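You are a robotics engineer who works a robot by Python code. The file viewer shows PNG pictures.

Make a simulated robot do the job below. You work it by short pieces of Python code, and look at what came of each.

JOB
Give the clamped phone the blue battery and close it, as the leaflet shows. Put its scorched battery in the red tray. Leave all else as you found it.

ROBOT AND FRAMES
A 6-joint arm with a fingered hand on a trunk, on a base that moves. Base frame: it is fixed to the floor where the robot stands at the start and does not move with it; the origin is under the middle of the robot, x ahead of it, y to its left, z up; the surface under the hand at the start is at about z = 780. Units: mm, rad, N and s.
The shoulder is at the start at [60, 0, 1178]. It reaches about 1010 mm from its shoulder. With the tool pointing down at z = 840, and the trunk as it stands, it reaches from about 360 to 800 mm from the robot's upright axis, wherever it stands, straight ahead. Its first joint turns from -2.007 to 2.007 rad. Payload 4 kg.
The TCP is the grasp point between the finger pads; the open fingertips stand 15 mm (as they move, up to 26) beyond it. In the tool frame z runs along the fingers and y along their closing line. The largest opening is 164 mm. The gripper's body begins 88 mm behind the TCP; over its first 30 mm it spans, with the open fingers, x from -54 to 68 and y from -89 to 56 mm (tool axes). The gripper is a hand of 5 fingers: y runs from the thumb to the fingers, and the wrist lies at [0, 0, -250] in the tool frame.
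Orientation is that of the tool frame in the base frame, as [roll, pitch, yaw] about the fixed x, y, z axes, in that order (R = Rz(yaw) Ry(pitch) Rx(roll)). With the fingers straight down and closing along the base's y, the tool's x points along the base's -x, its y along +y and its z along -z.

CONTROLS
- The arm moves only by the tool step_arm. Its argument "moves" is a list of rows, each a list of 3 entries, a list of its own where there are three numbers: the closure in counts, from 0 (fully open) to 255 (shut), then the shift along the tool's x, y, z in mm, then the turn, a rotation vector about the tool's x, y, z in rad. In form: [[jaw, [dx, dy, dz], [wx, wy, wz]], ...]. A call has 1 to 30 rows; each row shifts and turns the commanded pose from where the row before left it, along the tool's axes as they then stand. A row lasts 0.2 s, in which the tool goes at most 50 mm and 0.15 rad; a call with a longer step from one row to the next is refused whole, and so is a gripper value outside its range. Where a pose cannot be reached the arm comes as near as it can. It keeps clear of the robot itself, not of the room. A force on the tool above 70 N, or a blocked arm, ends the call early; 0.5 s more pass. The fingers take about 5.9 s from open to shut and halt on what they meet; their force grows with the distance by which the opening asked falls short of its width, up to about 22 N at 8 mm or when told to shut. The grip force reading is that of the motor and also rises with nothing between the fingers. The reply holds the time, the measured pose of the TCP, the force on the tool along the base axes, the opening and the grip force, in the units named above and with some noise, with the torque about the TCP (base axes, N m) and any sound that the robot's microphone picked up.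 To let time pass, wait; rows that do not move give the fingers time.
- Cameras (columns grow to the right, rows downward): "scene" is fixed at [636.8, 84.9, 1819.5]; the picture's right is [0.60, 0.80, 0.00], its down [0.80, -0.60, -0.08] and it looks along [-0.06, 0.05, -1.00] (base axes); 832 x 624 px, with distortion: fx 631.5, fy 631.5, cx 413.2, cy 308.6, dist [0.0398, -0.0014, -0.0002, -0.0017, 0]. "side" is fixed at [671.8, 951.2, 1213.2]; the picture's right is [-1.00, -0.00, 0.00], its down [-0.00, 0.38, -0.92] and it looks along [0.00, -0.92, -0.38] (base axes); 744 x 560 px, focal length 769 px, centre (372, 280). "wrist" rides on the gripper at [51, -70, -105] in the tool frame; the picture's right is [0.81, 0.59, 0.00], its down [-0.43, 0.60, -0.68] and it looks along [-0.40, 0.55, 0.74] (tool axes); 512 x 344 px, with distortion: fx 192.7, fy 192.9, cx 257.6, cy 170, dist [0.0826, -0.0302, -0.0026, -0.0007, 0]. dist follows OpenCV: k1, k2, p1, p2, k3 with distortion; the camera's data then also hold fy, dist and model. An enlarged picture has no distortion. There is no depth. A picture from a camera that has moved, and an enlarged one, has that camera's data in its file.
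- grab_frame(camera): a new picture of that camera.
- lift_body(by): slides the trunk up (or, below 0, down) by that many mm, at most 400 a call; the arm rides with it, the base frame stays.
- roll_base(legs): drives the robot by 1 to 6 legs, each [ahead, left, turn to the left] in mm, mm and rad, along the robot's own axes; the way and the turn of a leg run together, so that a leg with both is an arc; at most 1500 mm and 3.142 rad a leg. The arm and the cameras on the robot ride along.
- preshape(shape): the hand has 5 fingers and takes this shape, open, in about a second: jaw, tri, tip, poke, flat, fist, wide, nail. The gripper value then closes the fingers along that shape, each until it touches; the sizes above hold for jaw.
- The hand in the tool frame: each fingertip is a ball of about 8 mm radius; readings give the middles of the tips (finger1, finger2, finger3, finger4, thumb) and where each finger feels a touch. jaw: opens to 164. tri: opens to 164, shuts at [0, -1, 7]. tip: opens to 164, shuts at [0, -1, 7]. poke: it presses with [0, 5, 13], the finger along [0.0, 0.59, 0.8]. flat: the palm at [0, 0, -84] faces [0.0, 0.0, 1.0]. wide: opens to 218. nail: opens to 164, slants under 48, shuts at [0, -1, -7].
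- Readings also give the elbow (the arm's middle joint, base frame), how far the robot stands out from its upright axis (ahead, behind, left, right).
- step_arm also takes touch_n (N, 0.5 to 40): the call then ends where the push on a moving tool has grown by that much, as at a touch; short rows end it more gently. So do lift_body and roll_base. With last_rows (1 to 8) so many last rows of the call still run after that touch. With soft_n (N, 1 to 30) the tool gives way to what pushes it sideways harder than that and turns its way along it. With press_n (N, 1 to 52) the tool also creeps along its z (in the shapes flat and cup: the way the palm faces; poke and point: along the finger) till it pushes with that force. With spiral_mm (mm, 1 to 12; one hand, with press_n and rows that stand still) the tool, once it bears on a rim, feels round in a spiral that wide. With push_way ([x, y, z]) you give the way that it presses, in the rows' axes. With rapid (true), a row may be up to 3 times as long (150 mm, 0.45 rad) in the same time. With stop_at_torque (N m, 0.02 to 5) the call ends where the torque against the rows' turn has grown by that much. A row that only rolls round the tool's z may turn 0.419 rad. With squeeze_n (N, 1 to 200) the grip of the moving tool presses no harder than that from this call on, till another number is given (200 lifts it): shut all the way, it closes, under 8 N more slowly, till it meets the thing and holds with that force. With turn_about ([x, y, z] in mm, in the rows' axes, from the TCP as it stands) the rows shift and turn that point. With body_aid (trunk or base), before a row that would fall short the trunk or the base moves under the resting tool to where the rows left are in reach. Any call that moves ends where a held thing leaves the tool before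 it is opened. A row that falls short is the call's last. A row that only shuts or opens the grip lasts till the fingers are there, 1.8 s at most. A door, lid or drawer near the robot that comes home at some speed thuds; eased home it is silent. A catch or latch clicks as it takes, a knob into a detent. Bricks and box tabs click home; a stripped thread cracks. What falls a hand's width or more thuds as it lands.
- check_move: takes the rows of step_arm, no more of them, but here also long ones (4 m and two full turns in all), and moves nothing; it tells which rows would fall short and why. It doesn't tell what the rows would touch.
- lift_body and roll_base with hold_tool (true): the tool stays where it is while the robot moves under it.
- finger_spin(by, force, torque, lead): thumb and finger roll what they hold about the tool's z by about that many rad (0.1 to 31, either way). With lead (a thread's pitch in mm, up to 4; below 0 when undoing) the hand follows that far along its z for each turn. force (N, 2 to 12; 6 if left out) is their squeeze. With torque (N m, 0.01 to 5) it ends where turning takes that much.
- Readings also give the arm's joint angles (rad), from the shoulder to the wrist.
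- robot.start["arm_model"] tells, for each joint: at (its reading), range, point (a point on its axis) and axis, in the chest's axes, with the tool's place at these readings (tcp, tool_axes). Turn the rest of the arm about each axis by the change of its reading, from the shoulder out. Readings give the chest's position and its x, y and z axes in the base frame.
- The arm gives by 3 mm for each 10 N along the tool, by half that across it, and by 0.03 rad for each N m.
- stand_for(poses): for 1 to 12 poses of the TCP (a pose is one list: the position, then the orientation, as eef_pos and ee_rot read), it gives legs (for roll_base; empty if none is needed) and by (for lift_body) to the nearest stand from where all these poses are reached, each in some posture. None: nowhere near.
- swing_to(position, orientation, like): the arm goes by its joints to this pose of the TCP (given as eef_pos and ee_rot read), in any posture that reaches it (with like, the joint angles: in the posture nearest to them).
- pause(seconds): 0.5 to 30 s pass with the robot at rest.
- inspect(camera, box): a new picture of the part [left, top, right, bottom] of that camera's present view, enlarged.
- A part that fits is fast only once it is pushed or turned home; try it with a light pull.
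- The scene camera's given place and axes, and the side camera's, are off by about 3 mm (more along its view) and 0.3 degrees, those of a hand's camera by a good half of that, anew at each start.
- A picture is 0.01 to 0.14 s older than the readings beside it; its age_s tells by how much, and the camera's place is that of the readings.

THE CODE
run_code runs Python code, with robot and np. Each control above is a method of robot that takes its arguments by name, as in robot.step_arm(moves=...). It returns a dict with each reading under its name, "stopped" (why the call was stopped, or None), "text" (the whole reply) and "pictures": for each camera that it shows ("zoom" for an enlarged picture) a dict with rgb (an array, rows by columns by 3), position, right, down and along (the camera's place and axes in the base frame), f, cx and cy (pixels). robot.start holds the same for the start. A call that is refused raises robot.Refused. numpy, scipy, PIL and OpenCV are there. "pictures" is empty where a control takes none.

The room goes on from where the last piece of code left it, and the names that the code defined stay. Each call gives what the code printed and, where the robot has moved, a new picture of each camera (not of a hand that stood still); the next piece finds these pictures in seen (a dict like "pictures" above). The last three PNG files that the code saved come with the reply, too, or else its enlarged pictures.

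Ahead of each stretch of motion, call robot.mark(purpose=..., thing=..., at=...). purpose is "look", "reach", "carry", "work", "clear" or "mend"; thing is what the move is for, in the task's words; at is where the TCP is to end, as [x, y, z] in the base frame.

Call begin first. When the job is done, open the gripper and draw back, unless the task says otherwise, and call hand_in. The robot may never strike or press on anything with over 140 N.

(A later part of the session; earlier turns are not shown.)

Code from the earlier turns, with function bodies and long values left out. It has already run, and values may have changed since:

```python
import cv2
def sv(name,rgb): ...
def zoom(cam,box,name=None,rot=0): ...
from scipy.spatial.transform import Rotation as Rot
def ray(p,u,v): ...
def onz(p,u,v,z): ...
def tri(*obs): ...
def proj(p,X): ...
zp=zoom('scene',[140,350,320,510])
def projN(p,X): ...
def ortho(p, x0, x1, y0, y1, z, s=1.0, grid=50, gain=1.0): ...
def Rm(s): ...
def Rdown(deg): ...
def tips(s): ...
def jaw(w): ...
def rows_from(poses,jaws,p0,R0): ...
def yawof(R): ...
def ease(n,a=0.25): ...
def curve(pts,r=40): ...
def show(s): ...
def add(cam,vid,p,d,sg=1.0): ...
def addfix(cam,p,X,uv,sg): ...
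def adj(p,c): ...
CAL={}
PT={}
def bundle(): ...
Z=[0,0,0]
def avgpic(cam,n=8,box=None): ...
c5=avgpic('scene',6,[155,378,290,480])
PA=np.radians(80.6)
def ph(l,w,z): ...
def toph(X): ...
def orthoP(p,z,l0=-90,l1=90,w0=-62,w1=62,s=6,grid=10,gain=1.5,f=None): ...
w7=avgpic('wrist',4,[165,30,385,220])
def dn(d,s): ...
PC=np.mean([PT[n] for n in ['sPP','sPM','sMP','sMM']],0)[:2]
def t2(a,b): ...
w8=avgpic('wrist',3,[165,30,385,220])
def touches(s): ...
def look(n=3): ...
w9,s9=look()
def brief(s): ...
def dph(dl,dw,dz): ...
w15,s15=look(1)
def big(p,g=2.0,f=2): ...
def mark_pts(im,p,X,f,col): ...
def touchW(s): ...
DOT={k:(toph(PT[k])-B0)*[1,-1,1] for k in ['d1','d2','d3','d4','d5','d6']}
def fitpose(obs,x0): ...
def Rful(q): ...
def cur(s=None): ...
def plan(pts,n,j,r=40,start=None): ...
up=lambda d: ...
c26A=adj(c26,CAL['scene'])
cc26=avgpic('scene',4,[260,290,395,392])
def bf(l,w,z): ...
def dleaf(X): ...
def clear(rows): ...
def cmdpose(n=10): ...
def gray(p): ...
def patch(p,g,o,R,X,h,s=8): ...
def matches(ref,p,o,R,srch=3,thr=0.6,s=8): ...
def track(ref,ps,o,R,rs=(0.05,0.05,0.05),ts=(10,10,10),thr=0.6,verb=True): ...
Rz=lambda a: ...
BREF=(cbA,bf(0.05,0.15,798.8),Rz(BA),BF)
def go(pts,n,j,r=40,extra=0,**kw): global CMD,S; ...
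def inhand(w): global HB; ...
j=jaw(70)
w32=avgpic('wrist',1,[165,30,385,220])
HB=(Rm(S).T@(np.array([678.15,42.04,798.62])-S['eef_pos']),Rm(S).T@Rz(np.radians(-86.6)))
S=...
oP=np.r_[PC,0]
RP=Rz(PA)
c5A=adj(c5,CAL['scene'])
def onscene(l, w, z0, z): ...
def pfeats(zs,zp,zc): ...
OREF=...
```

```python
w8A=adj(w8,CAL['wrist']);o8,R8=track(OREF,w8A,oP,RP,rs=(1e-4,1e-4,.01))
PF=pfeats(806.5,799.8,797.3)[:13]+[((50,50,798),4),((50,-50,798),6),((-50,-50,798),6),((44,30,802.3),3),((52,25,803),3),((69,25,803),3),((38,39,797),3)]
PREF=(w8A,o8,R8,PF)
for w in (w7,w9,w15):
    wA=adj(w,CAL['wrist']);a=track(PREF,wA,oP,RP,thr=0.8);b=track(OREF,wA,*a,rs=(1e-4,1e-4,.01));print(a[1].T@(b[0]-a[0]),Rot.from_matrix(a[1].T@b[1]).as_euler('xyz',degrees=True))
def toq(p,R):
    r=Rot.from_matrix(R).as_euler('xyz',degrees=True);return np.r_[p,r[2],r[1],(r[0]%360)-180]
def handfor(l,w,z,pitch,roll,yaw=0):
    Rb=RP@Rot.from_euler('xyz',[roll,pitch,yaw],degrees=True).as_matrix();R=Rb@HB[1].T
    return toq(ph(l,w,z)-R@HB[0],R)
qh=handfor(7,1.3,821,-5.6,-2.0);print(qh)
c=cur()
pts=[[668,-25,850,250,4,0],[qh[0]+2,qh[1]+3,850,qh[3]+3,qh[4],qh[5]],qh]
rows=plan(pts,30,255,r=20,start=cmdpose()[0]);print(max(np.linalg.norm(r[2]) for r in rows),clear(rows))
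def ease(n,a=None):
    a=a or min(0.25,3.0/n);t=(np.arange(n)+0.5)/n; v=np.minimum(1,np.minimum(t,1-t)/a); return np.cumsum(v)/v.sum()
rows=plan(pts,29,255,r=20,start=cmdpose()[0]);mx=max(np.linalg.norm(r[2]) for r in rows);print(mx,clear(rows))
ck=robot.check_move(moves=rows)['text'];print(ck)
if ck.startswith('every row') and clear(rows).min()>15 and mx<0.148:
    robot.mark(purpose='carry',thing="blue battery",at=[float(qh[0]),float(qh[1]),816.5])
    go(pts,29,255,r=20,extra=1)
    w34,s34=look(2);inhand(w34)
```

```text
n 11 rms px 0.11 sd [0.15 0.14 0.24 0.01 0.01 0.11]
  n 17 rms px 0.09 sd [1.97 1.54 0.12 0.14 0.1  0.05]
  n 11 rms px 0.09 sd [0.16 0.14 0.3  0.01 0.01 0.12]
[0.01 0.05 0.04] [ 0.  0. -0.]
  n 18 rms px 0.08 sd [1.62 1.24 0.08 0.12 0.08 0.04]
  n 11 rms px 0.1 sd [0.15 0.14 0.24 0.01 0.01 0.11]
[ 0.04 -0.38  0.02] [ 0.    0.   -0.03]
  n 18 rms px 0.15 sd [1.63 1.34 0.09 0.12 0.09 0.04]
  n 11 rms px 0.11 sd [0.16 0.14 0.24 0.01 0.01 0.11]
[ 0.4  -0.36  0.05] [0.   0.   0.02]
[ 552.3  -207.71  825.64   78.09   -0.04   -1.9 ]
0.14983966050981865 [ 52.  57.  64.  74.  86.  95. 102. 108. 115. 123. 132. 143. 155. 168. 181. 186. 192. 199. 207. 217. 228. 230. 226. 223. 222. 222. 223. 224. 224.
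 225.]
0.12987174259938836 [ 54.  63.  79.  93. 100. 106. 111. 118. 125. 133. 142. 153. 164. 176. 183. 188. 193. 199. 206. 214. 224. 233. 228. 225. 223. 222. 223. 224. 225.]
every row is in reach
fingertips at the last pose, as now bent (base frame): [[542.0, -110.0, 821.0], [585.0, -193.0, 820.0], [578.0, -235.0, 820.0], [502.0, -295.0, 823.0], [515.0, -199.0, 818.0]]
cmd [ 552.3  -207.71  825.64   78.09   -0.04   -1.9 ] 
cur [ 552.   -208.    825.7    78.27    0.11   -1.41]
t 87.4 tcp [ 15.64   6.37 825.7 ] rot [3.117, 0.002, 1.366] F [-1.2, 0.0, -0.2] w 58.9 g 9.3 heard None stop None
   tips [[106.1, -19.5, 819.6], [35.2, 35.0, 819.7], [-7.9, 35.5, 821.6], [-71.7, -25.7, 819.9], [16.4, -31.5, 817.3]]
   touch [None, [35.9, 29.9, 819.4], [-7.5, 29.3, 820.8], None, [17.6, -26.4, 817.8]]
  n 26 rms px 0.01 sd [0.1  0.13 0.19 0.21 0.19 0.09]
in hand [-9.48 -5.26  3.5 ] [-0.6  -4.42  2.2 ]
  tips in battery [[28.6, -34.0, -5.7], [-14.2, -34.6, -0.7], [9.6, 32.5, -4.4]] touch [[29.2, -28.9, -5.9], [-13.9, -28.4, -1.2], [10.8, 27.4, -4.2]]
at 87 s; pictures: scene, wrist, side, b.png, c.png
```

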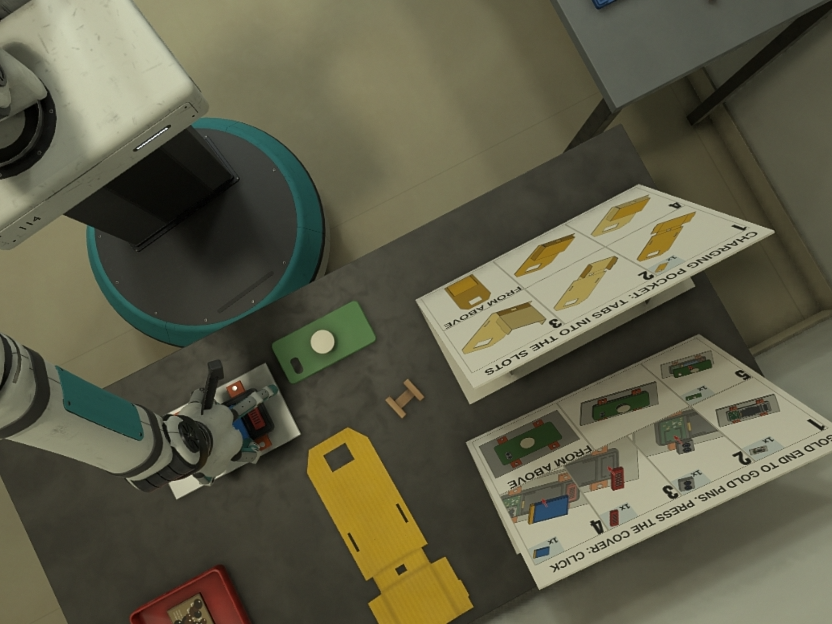

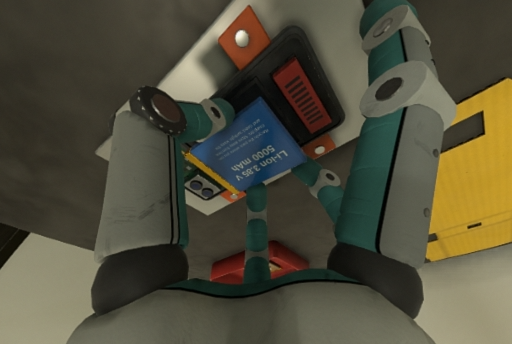

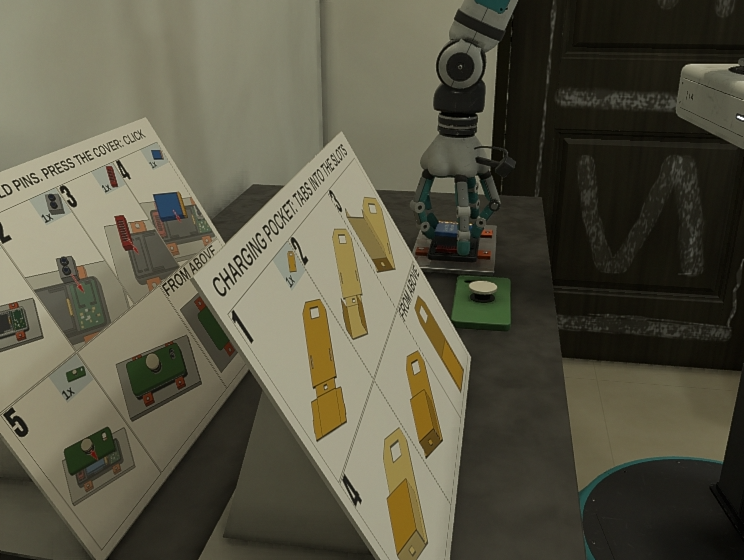

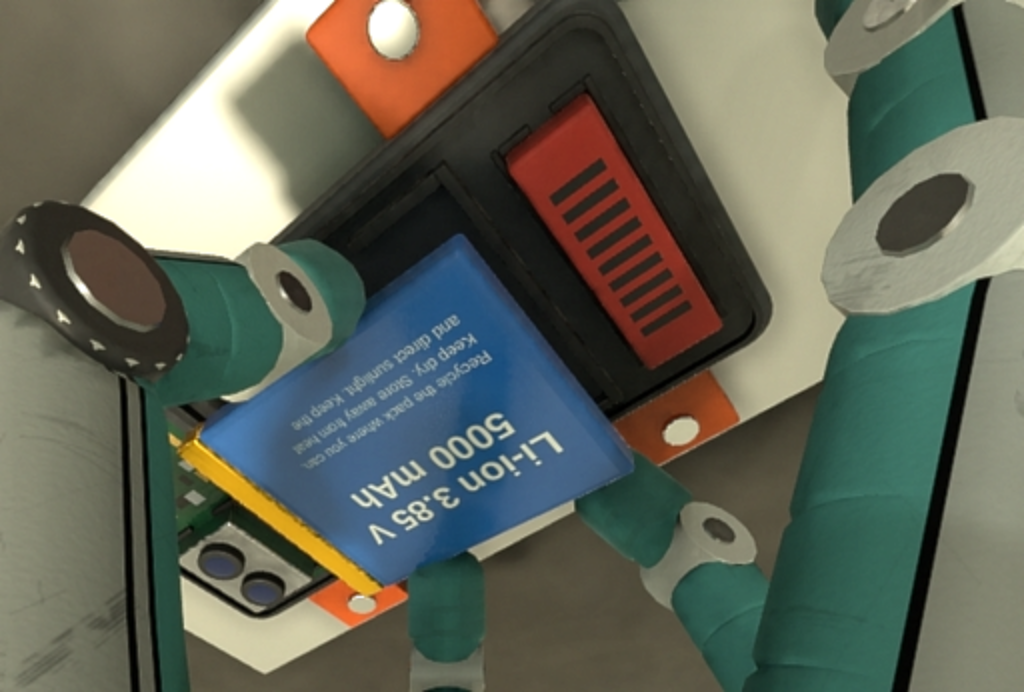

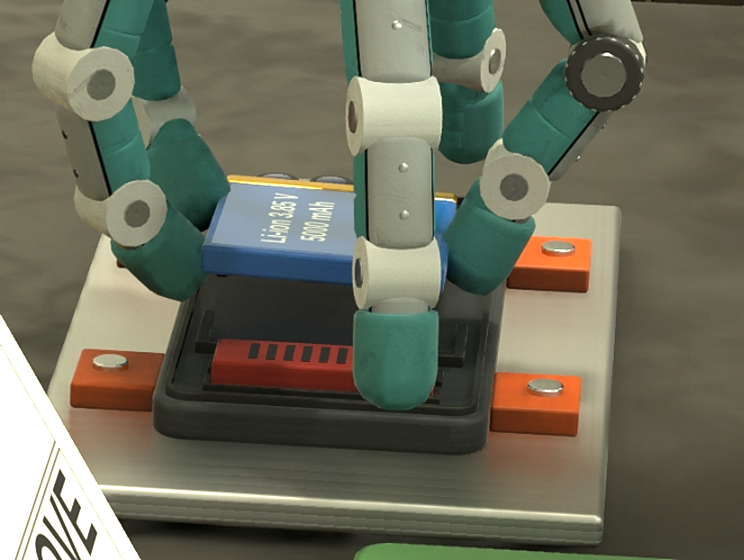

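```python
PF2=PF+[((-57,-7,809),4),((-57,-20,809),4),((-57.5,-57,797),3),((62,-57,797),3),((38,-57,797),3),((38,57,797),3),((-109,-64.5,790.3),5)]
PREF=(w8A,o8,R8,PF2)
SEAT=np.array([6.15,-0.05,806.35])
def rel(w,held=True):
    global REL,HB
    wA=adj(w,CAL['wrist']);a=track(PREF,wA,oP,RP,thr=0.85,rs=(.004,.004,.02),ts=(10,10,10))
    if held: b=inhand(w)
    else: b=track(BREF,wA,a[0]+a[1]@REL[0],a[1]@REL[1])
    o=a[1].T@(b[0]-a[0]);R=a[1].T@b[1];REL=(o,R,a)
    print('battery off seat (l,w,z)',(o-SEAT)*[1,-1,1],'roll,pitch,yaw',Rot.from_matrix(R).as_euler('xyz',degrees=True))
    for nm,c in dict(gold_th=(-36,28,-7),gold_f=(-36,-28,-7),plain_th=(36,28,-7),plain_f=(36,-28,-7)).items(): print('   ',nm,(o+R@c-SEAT-c)*[1,-1,1])
    print('   tips',[np.round(a[1].T@(X-a[0])*[1,-1,1],1).tolist() for X in tips(S)],'tcp',a[1].T@(np.array(S['eef_pos'])-a[0])*[1,-1,1])
rel(w34)
```

```text
n 15 rms px 0.33 sd [1.8  1.35 0.15 0.13 0.09 0.05]
  n 26 rms px 0.01 sd [0.1  0.13 0.19 0.21 0.19 0.09]
in hand [-9.48 -5.26  3.5 ] [-0.6  -4.42  2.2 ]
  tips in battery [[28.6, -34.0, -5.7], [-14.2, -34.6, -0.7], [9.6, 32.5, -4.4]] touch [[29.2, -28.9, -5.9], [-13.9, -28.4, -1.2], [10.8, 27.4, -4.2]]
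battery off seat (l,w,z) [ 0.76  2.53 15.44] roll,pitch,yaw [-1.95 -4.27  0.11]
    gold_th [ 1.39  2.85 11.83]
    gold_f [ 1.36  2.82 13.73]
    plain_th [ 1.19  2.71 17.19]
    plain_f [ 1.16  2.68 19.09]
   tips [[106.5, -18.0, 819.3], [35.8, 36.7, 819.4], [-7.3, 37.2, 821.2], [-71.3, -23.7, 819.6], [16.8, -29.8, 817.0]] tcp [ 16.19   8.11 825.39]
at 87 s; pictures: none, as the robot has not moved
```

```python
CG=np.array([-36,28,-7.])
def servo(off,rpy,n=3,still=2,**kw):
    global S
    o,R,a=REL;Rd=Rot.from_euler('xyz',rpy,degrees=True).as_matrix()
    od=SEAT+CG+np.array(off)*[1,-1,1]-Rd@CG
    Rt=R@HB[1].T;pt=o-Rt@HB[0];Rt2=Rd@HB[1].T;pt2=od-Rt2@HB[0]
    rv=Rot.from_matrix(Rt.T@Rt2).as_rotvec()
    ps=[(pt+(pt2-pt)*f,Rt@Rot.from_rotvec(rv*f).as_matrix()) for f in np.arange(1,n+1)/n]
    rows=rows_from(ps,[255]*n,pt,Rt)+[[255,Z,Z]]*still
    print('move',(pt2-pt)*[1,-1,1],np.degrees(rv))
    S=robot.step_arm(moves=rows,**kw);brief(S)
servo([0.7,0.9,5.5],[-1.7,-5.8,0.0])
w35,s35=look(1);rel(w35)
```

```text
move [-1.14 -1.82 -5.29] [0.31 1.52 0.12]
t 88.5 tcp [ 15.05   4.04 819.9 ] rot [3.122, -0.024, 1.36] F [0.02, -0.09, -1.04] w 58.9 g 9.0 heard None stop None
   tips [[105.8, -21.3, 816.3], [34.6, 32.8, 814.3], [-8.5, 33.0, 815.1], [-72.0, -28.6, 811.9], [16.2, -33.9, 811.6]]
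   touch [None, [35.0, 27.7, 814.1], [-7.6, 26.8, 814.5], None, [16.3, -29.1, 811.9]]
  n 16 rms px 0.18 sd [1.5  1.28 0.13 0.11 0.09 0.05]
  n 26 rms px 0.01 sd [0.1  0.12 0.2  0.21 0.19 0.09]
in hand [-8.58 -3.38  3.91] [-0.57 -4.31  2.22]
  tips in battery [[27.8, -32.1, -5.1], [-15.0, -32.7, -0.2], [8.8, 34.4, -3.9]] touch [[28.2, -27.1, -5.2], [-14.2, -26.5, -0.6], [9.0, 29.6, -3.8]]
battery off seat (l,w,z) [ 1.06  1.24 10.01] roll,pitch,yaw [-1.74 -5.66 -0.3 ]
    gold_th [2.16 1.28 5.65]
    gold_f [1.69 1.25 7.34]
    plain_th [ 1.81  1.66 12.76]
    plain_f [ 1.34  1.63 14.45]
   tips [[106.2, -20.5, 816.9], [35.1, 33.7, 815.0], [-8.0, 33.9, 815.7], [-71.5, -27.5, 812.5], [16.7, -33.0, 812.3]] tcp [ 15.54   4.97 820.54]
at 89 s; pictures: scene, wrist, side, b.png, c.png
```

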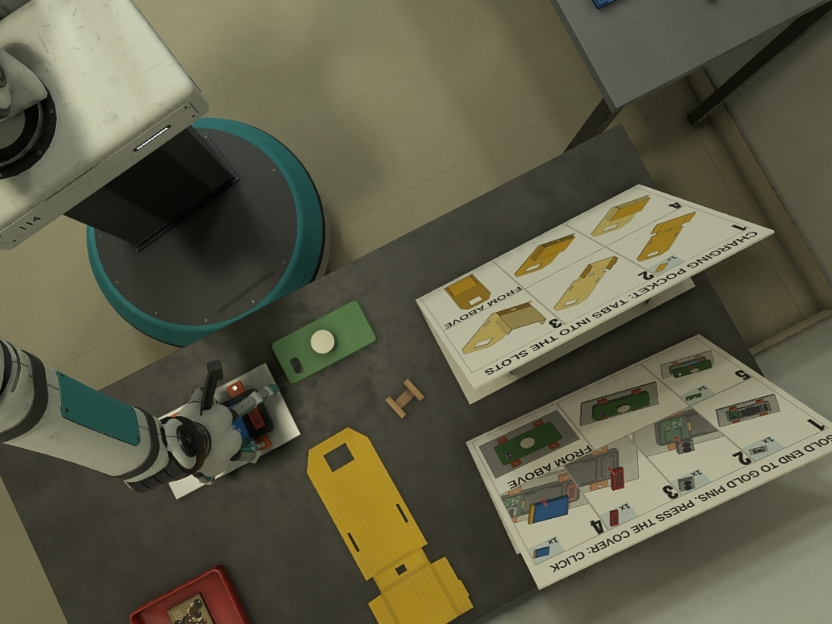

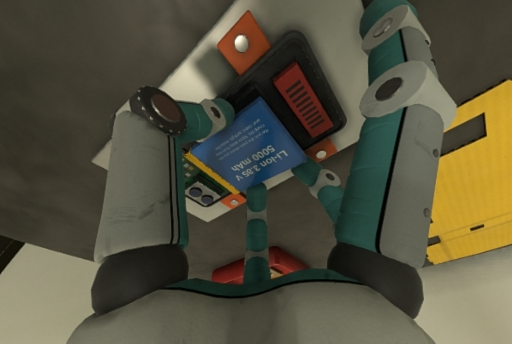

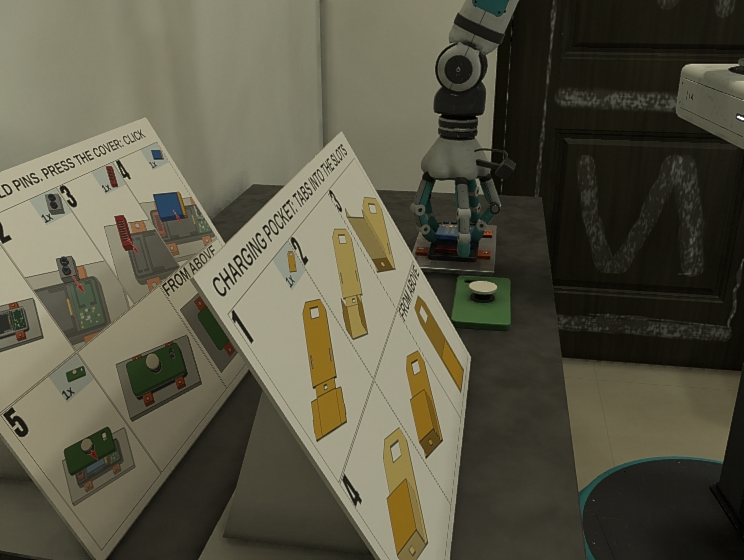

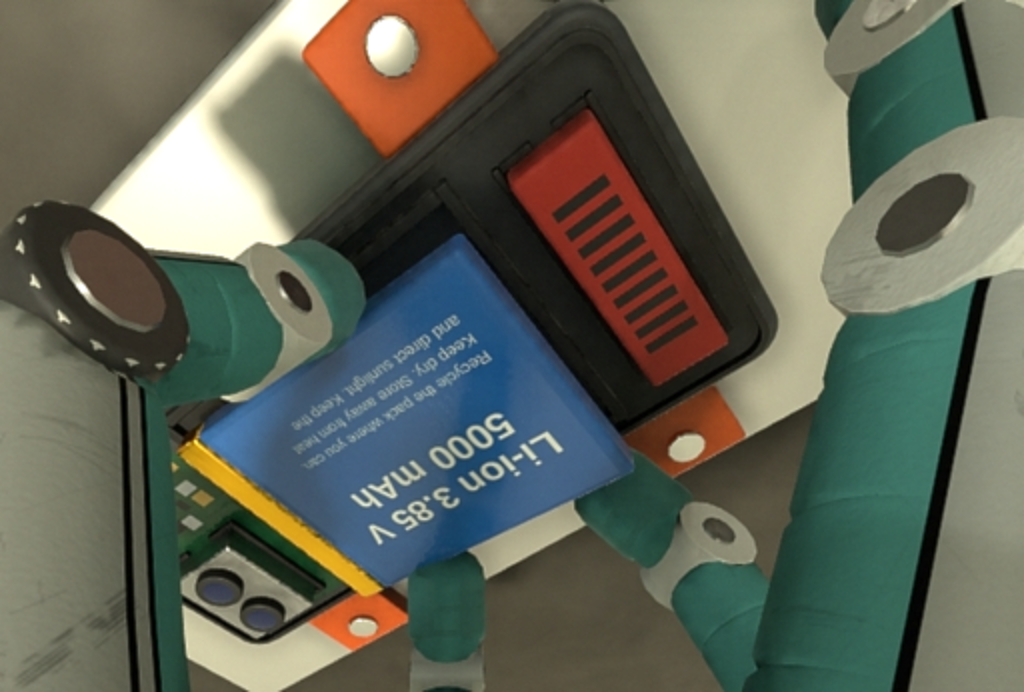

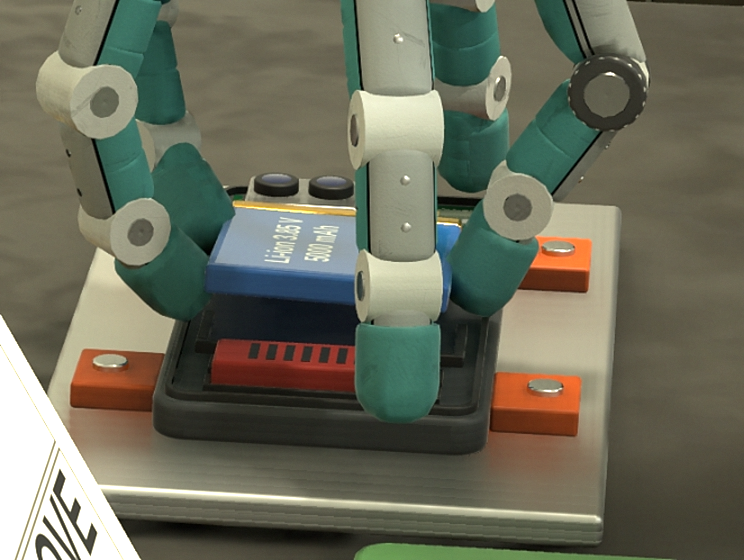

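```python
servo([0.4,0.2,2.6],[-1.6,-5.8,0.0],n=3)
w36,s36=look(1);rel(w36)
```

```text
move [-1.62 -1.28 -3.03] [ 0.16  0.14 -0.31]
t 89.6 tcp [ 13.3    3.82 817.4 ] rot [3.119, -0.03, 1.368] F [-0.08, 0.65, 1.63] w 58.6 g 8.7 heard None stop None
   tips [[103.8, -22.3, 814.2], [33.3, 32.8, 813.3], [-9.6, 34.0, 811.1], [-73.9, -28.1, 808.8], [14.2, -34.1, 809.0]]
   touch [None, [34.1, 26.9, 812.3], [-10.7, 27.9, 808.2], None, [15.1, -29.0, 811.1]]
  n 16 rms px 0.15 sd [1.4  1.23 0.12 0.1  0.08 0.05]
  n 26 rms px 0.01 sd [0.11 0.12 0.2  0.2  0.19 0.09]
in hand [-7.8  -3.88  2.23] [-0.53 -5.51  2.34]
  tips in battery [[27.0, -33.1, -6.1], [-15.8, -34.2, -2.9], [7.8, 34.0, -5.7]] touch [[27.7, -27.1, -6.9], [-17.2, -28.0, -5.5], [8.9, 28.8, -4.0]]
battery off seat (l,w,z) [-0.91  0.16  7.46] roll,pitch,yaw [-1.92 -7.14  0.32]
    gold_th [0.2  0.6  2.11]
    gold_f [0.28 0.57 3.98]
    plain_th [-0.36  0.2  11.07]
    plain_f [-0.28  0.17 12.93]
   tips [[103.3, -21.9, 813.1], [32.9, 33.3, 812.2], [-10.1, 34.5, 810.1], [-74.4, -27.4, 807.8], [13.7, -33.6, 808.0]] tcp [ 12.82   4.32 816.36]
at 90 s; pictures: scene, wrist, side, b.png, c.png
```

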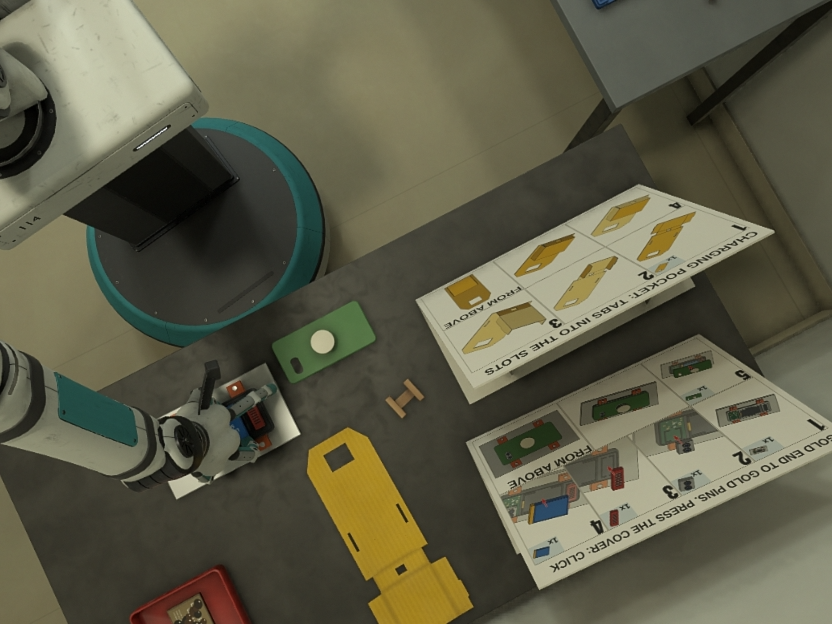

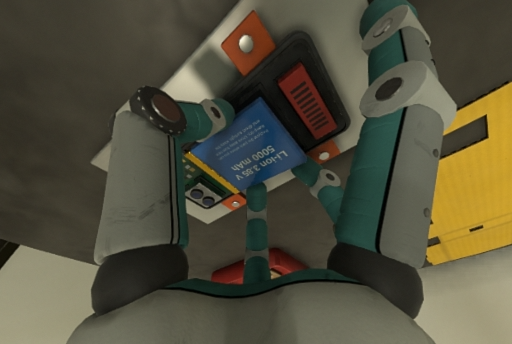

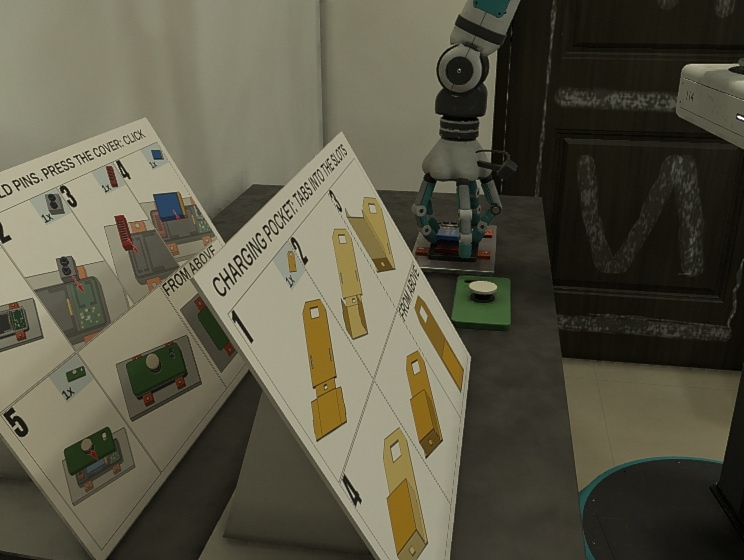

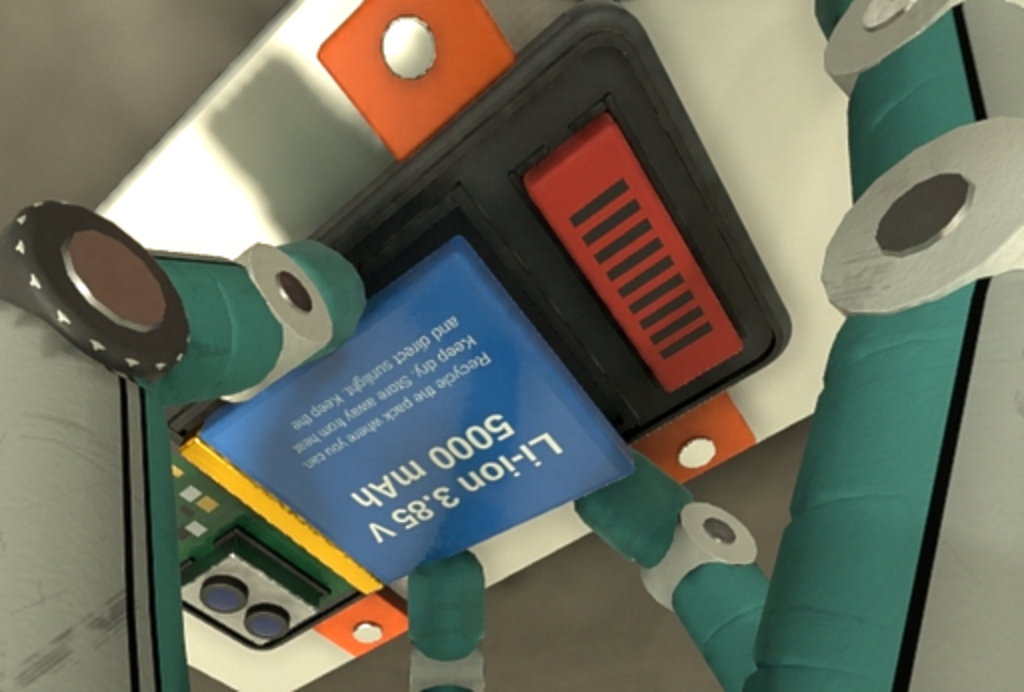

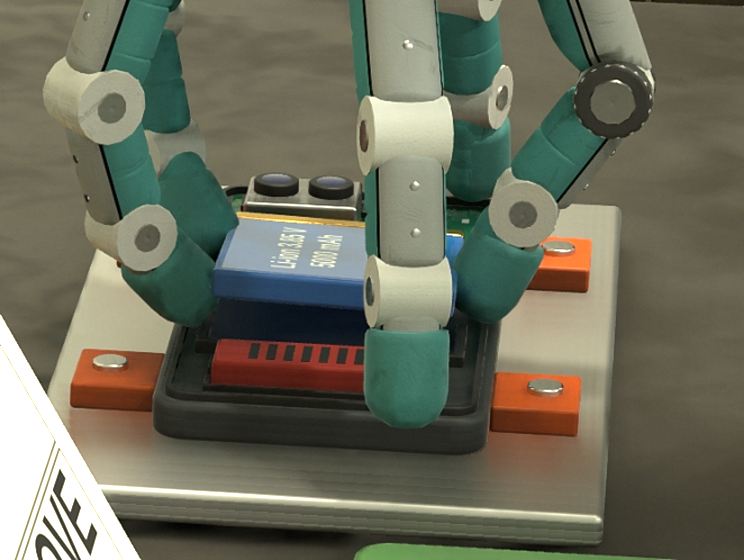

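```python
servo([-0.1,-0.1,2.0],[-1.92,-7.14,0.15],n=1,still=2)
w37,s37=look(1);rel(w37)
```

```text
move [-0.39 -0.58 -0.12] [-0.   -0.01  0.17]
t 90.3 tcp [ 13.61   2.66 817.5 ] rot [3.121, -0.027, 1.363] F [0.94, 0.48, 2.11] w 58.6 g 9.1 heard None stop None
   tips [[104.2, -23.0, 814.1], [33.5, 31.8, 813.2], [-9.5, 32.7, 811.2], [-73.5, -29.7, 809.2], [14.7, -35.3, 809.2]]
   touch [None, [33.8, 26.1, 811.5], [-10.2, 26.9, 807.8], None, [15.6, -30.3, 810.1]]
  n 16 rms px 0.13 sd [1.43 1.22 0.12 0.1  0.08 0.04]
  n 26 rms px 0.02 sd [0.1  0.12 0.2  0.2  0.19 0.09]
in hand [-9.44 -2.72  2.  ] [-0.46 -5.44  2.43]
  tips in battery [[28.7, -32.0, -6.4], [-14.2, -33.0, -3.2], [9.6, 35.0, -6.2]] touch [[28.7, -26.3, -8.0], [-15.4, -27.2, -6.4], [10.5, 30.1, -5.5]]
battery off seat (l,w,z) [-1.48 -0.41  7.51] roll,pitch,yaw [-1.74 -7.02  0.1 ]
    gold_th [-0.3  -0.12  2.32]
    gold_f [-0.41 -0.15  4.01]
    plain_th [-0.84 -0.25 11.12]
    plain_f [-0.95 -0.27 12.81]
   tips [[104.5, -23.0, 812.9], [33.8, 31.8, 812.0], [-9.1, 32.8, 809.9], [-73.2, -29.5, 807.8], [15.0, -35.2, 807.9]] tcp [ 13.92   2.72 816.18]
at 90 s; pictures: scene, wrist, side, b.png, c.png
```

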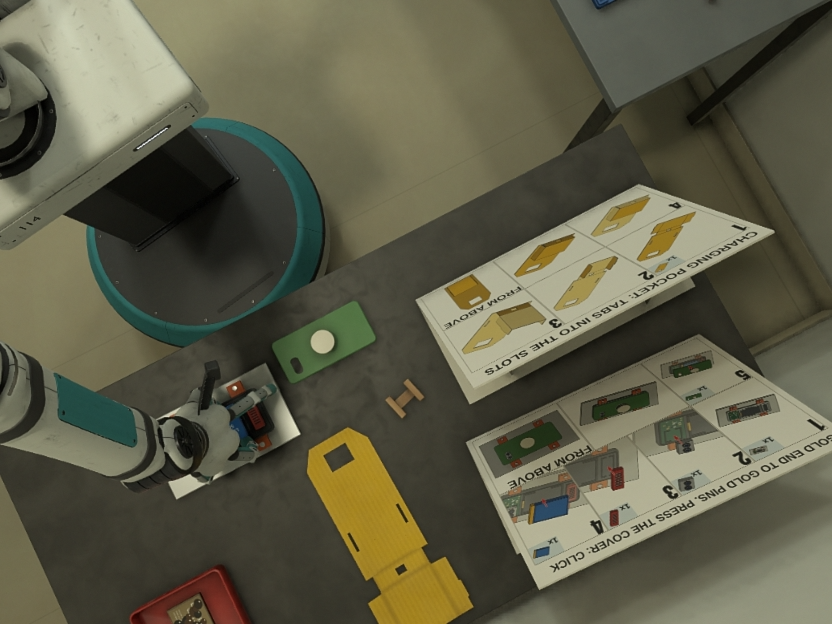

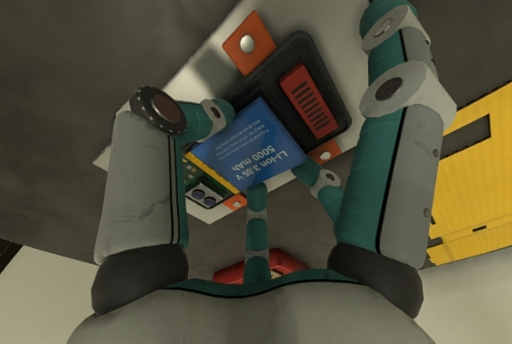

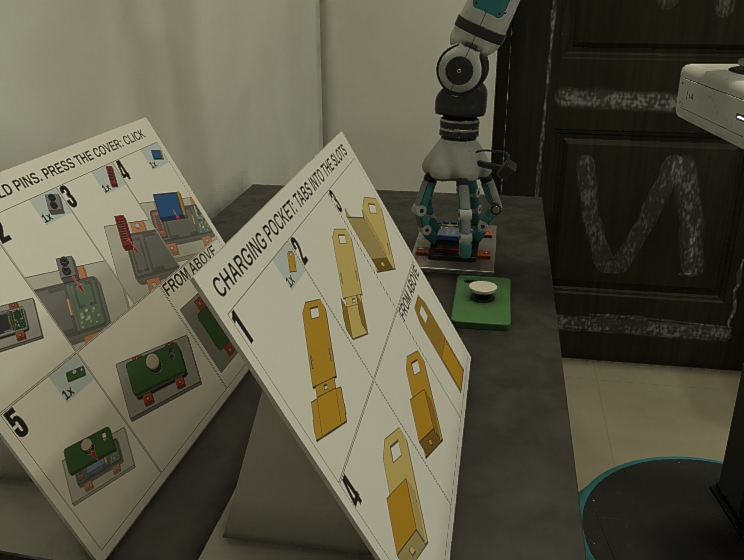

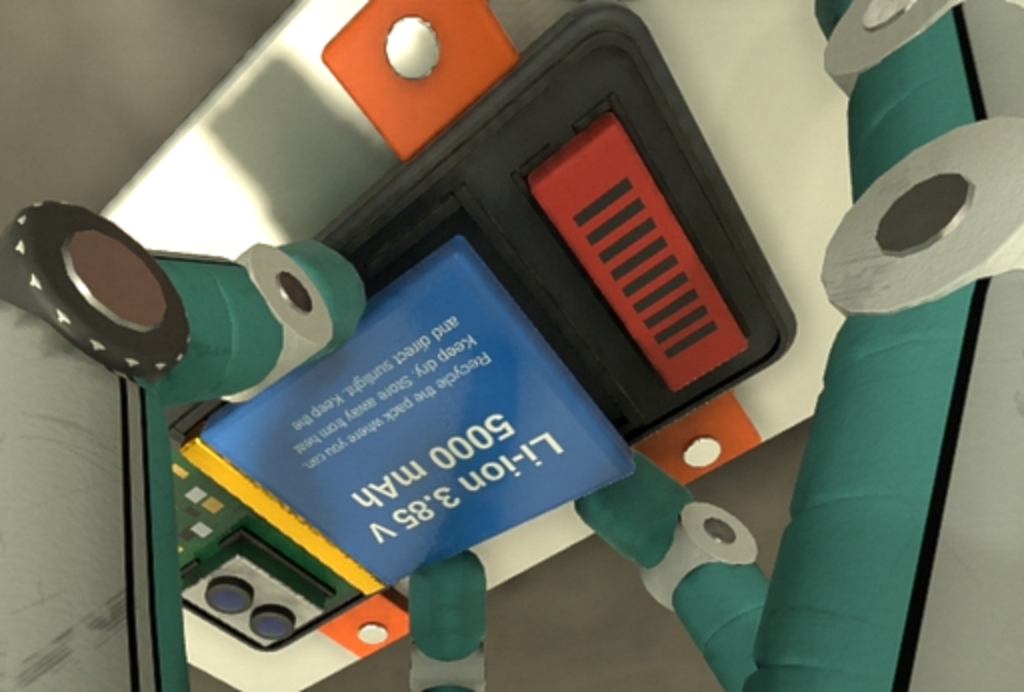

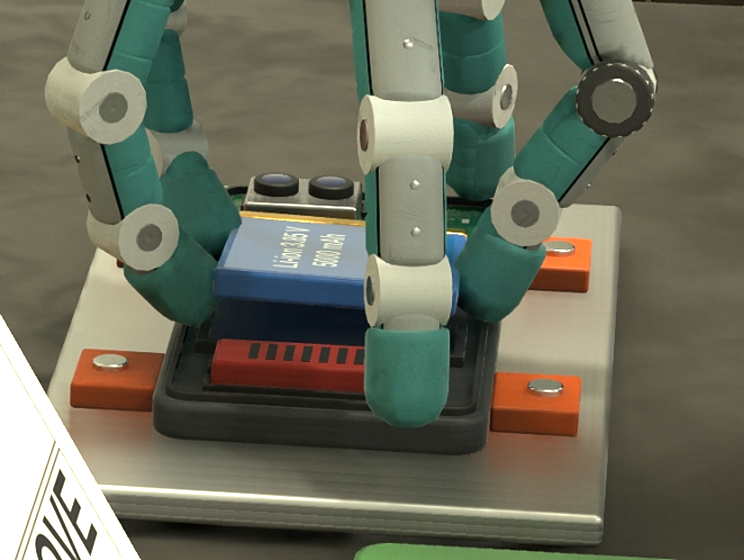

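```python
robot.mark(purpose='clear',thing="blue battery",at=[float(x) for x in S['eef_pos']])
S=robot.step_arm(moves=[[jaw(67),Z,Z]]);brief(S)
w38,s38=look(2)
REL=(SEAT.copy(),np.eye(3),None);rel(w38,False);rel(w38,False)
```

```text
t 91.6 tcp [ 12.77   3.1  817.5 ] rot [3.123, -0.027, 1.363] F [0.23, 0.42, 1.72] w 66.8 g 0.1 heard None stop None
   tips [[106.4, -22.5, 815.1], [35.6, 35.8, 811.0], [-13.6, 36.0, 810.7], [-77.4, -30.8, 810.4], [14.7, -38.8, 810.2]]
   touch [None, None, [-14.7, 34.1, 801.6], None, None]
  n 17 rms px 0.13 sd [1.31 1.21 0.11 0.09 0.08 0.04]
  n 26 rms px 0.01 sd [0.11 0.12 0.21 0.24 0.23 0.1 ]
battery off seat (l,w,z) [-0.25 -0.09  0.25] roll,pitch,yaw [ 0.    0.14 -0.59]
    gold_th [ 0.02 -0.46  0.34]
    gold_f [-0.56 -0.46  0.34]
    plain_th [0.02 0.28 0.17]
    plain_f [-0.56  0.28  0.16]
   tips [[106.8, -22.8, 814.1], [36.1, 35.5, 810.0], [-13.2, 35.8, 809.5], [-76.9, -31.0, 809.2], [15.1, -39.1, 809.1]] tcp [ 13.22   2.86 816.41]
  n 17 rms px 0.13 sd [1.31 1.21 0.11 0.09 0.08 0.04]
  n 26 rms px 0.01 sd [0.11 0.12 0.21 0.24 0.23 0.1 ]
battery off seat (l,w,z) [-0.25 -0.09  0.25] roll,pitch,yaw [ 0.01  0.14 -0.59]
    gold_th [ 0.02 -0.46  0.34]
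    gold_f [-0.56 -0.47  0.34]
    plain_th [0.02 0.28 0.17]
    plain_f [-0.56  0.28  0.16]
   tips [[106.8, -22.8, 814.1], [36.1, 35.5, 810.0], [-13.2, 35.8, 809.5], [-76.9, -31.0, 809.2], [15.1, -39.1, 809.1]] tcp [ 13.22   2.86 816.41]
at 92 s; pictures: scene, wrist, side, b.png, c.png
```

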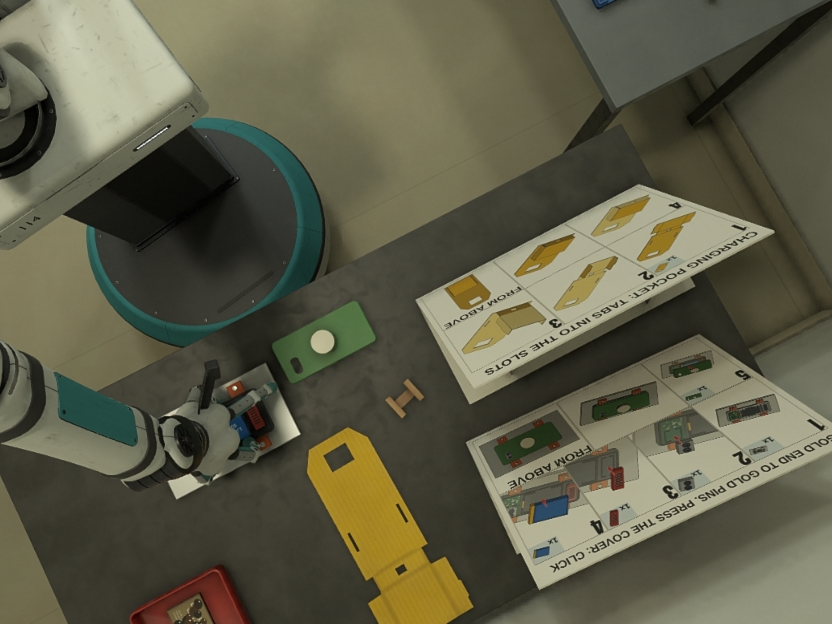

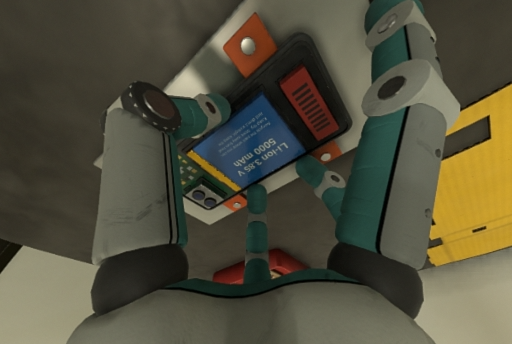

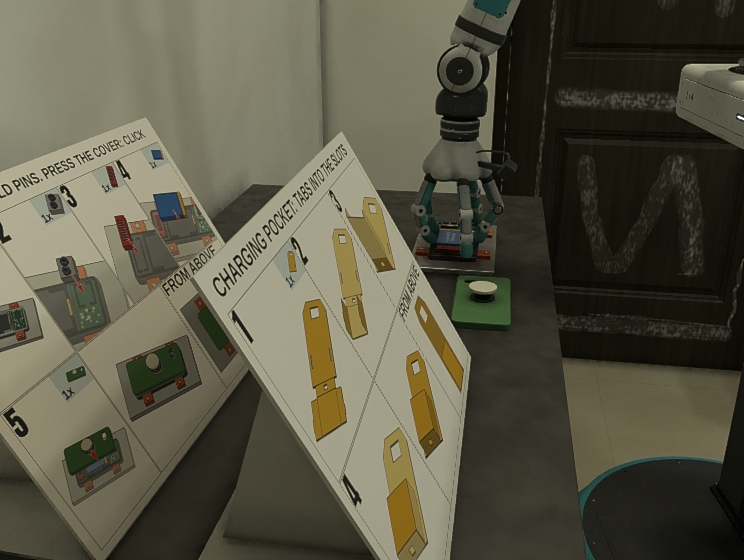

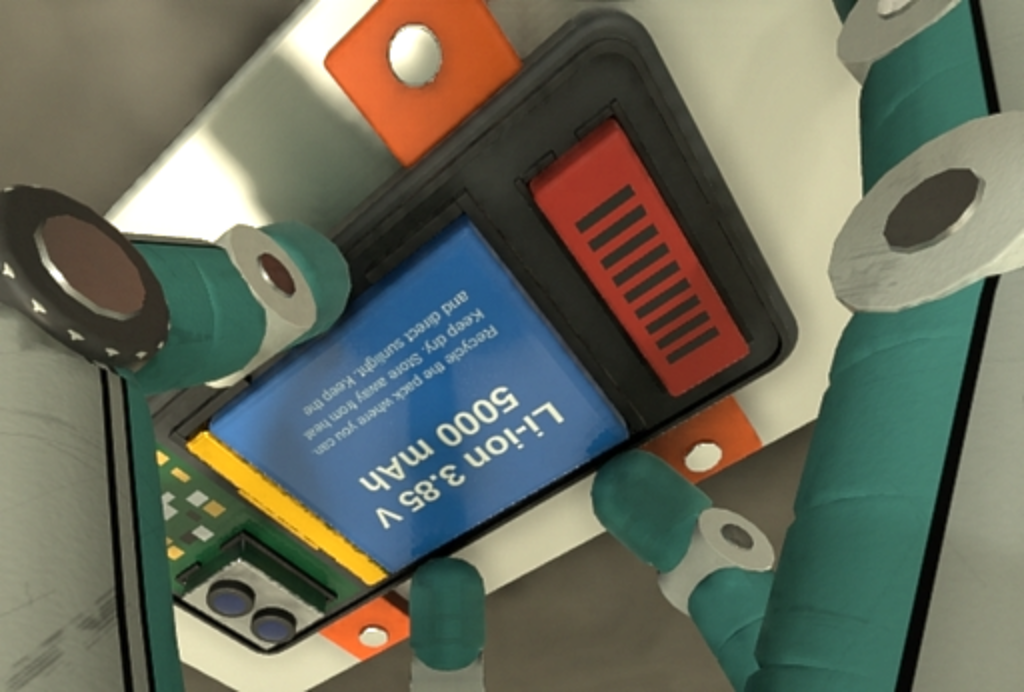

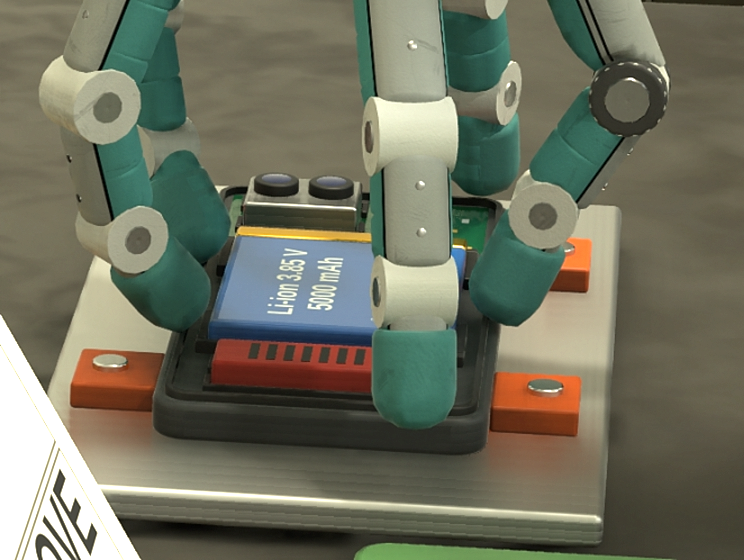

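```python
ccA=adj(cc26,CAL['scene'])
def knobfit(p,X0):
    f=lambda l,w,z:np.array([X0[0]+l,X0[1]+w,z]);im=orthoP(p,X0[2],-25,25,-25,25,8,0,1.0,f=f).astype(float)
    m=((im[...,0]>100)&(im[...,0]>0.85*im[...,1])).astype(np.uint8)
    cs,_=cv2.findContours(m,cv2.RETR_EXTERNAL,cv2.CHAIN_APPROX_NONE);e=cv2.fitEllipse(max(cs,key=len));return f(e[0][0]/8-25,e[0][1]/8-25,X0[2]),np.array(e[1])/8
k0=knobfit(adj(zp,CAL['scene']),PT['knob']);k1=knobfit(ccA,[528,-9,806]);print(k0,k1,PC)
KN=k1[0]-k0[0]+np.r_[PC,826.45];print(KN)
c=cur()
robot.mark(purpose='clear',thing="blue battery",at=[545,-165,866])
go([[c[0],c[1],850,78.5,0,0],[545,-165,866,80,0,0]],6,jaw(90),r=20)
robot.mark(purpose='reach',thing="knob of the phone's cover",at=[float(KN[0]),float(KN[1]),806])
S=robot.preshape(shape='jaw')
go([[KN[0],KN[1],862,80.6,0,0],[KN[0],KN[1],828,80.6,0,0]],18,jaw(52),r=30)
w39=avgpic('wrist',2,[130,0,400,220]);sv('a.png',big(w39,1.4,2))
c39=avgpic('scene',4,[155,378,290,480]);sv('b.png',big(c39,1.4,1.3))
s39=avgpic('side',4,[405,210,495,278]);sv('c.png',big(s39,1.6,1.3))
```

```text
(array([ 542.98, -222.82,  826.45]), array([37.58, 37.62])) (array([526.85,  -8.61, 806.  ]), array([37.66, 37.78])) [ 543.16 -222.39]
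[527.03  -8.18 806.  ]
cmd [ 545. -165.  866.   80.    0.    0.] 
cur [ 545.6  -163.    865.5    79.81    0.52    0.32]
t 93.4 tcp [ 58.99  -7.29 865.5 ] rot [-3.136, 0.009, 1.393] F [0.2, -0.6, 0.0] w 89.5 g 0.1 heard None stop None
   tips [[172.1, -42.7, 875.7], [89.0, 36.1, 858.3], [27.2, 35.2, 860.8], [-51.4, -45.2, 876.6], [60.2, -59.7, 859.0]]
   touch []
cmd [527.03  -8.18 828.    80.6    0.     0.  ] 
cur [526.3   -7.4  827.3   80.33   0.17   0.09]
t 98.4 tcp [209.35 -51.74 827.3 ] rot [-3.14, 0.003, 1.402] F [0.4, -0.5, 0.2] w 52.7 g 0.1 heard None stop None
   tips [[241.5, -62.1, 820.9], [229.3, -25.1, 821.1], [189.0, -24.3, 821.7], [177.2, -63.9, 821.6], [209.7, -86.0, 821.6]]
   touch []
at 98 s; pictures: scene, wrist, side, a.png, b.png, c.png
```

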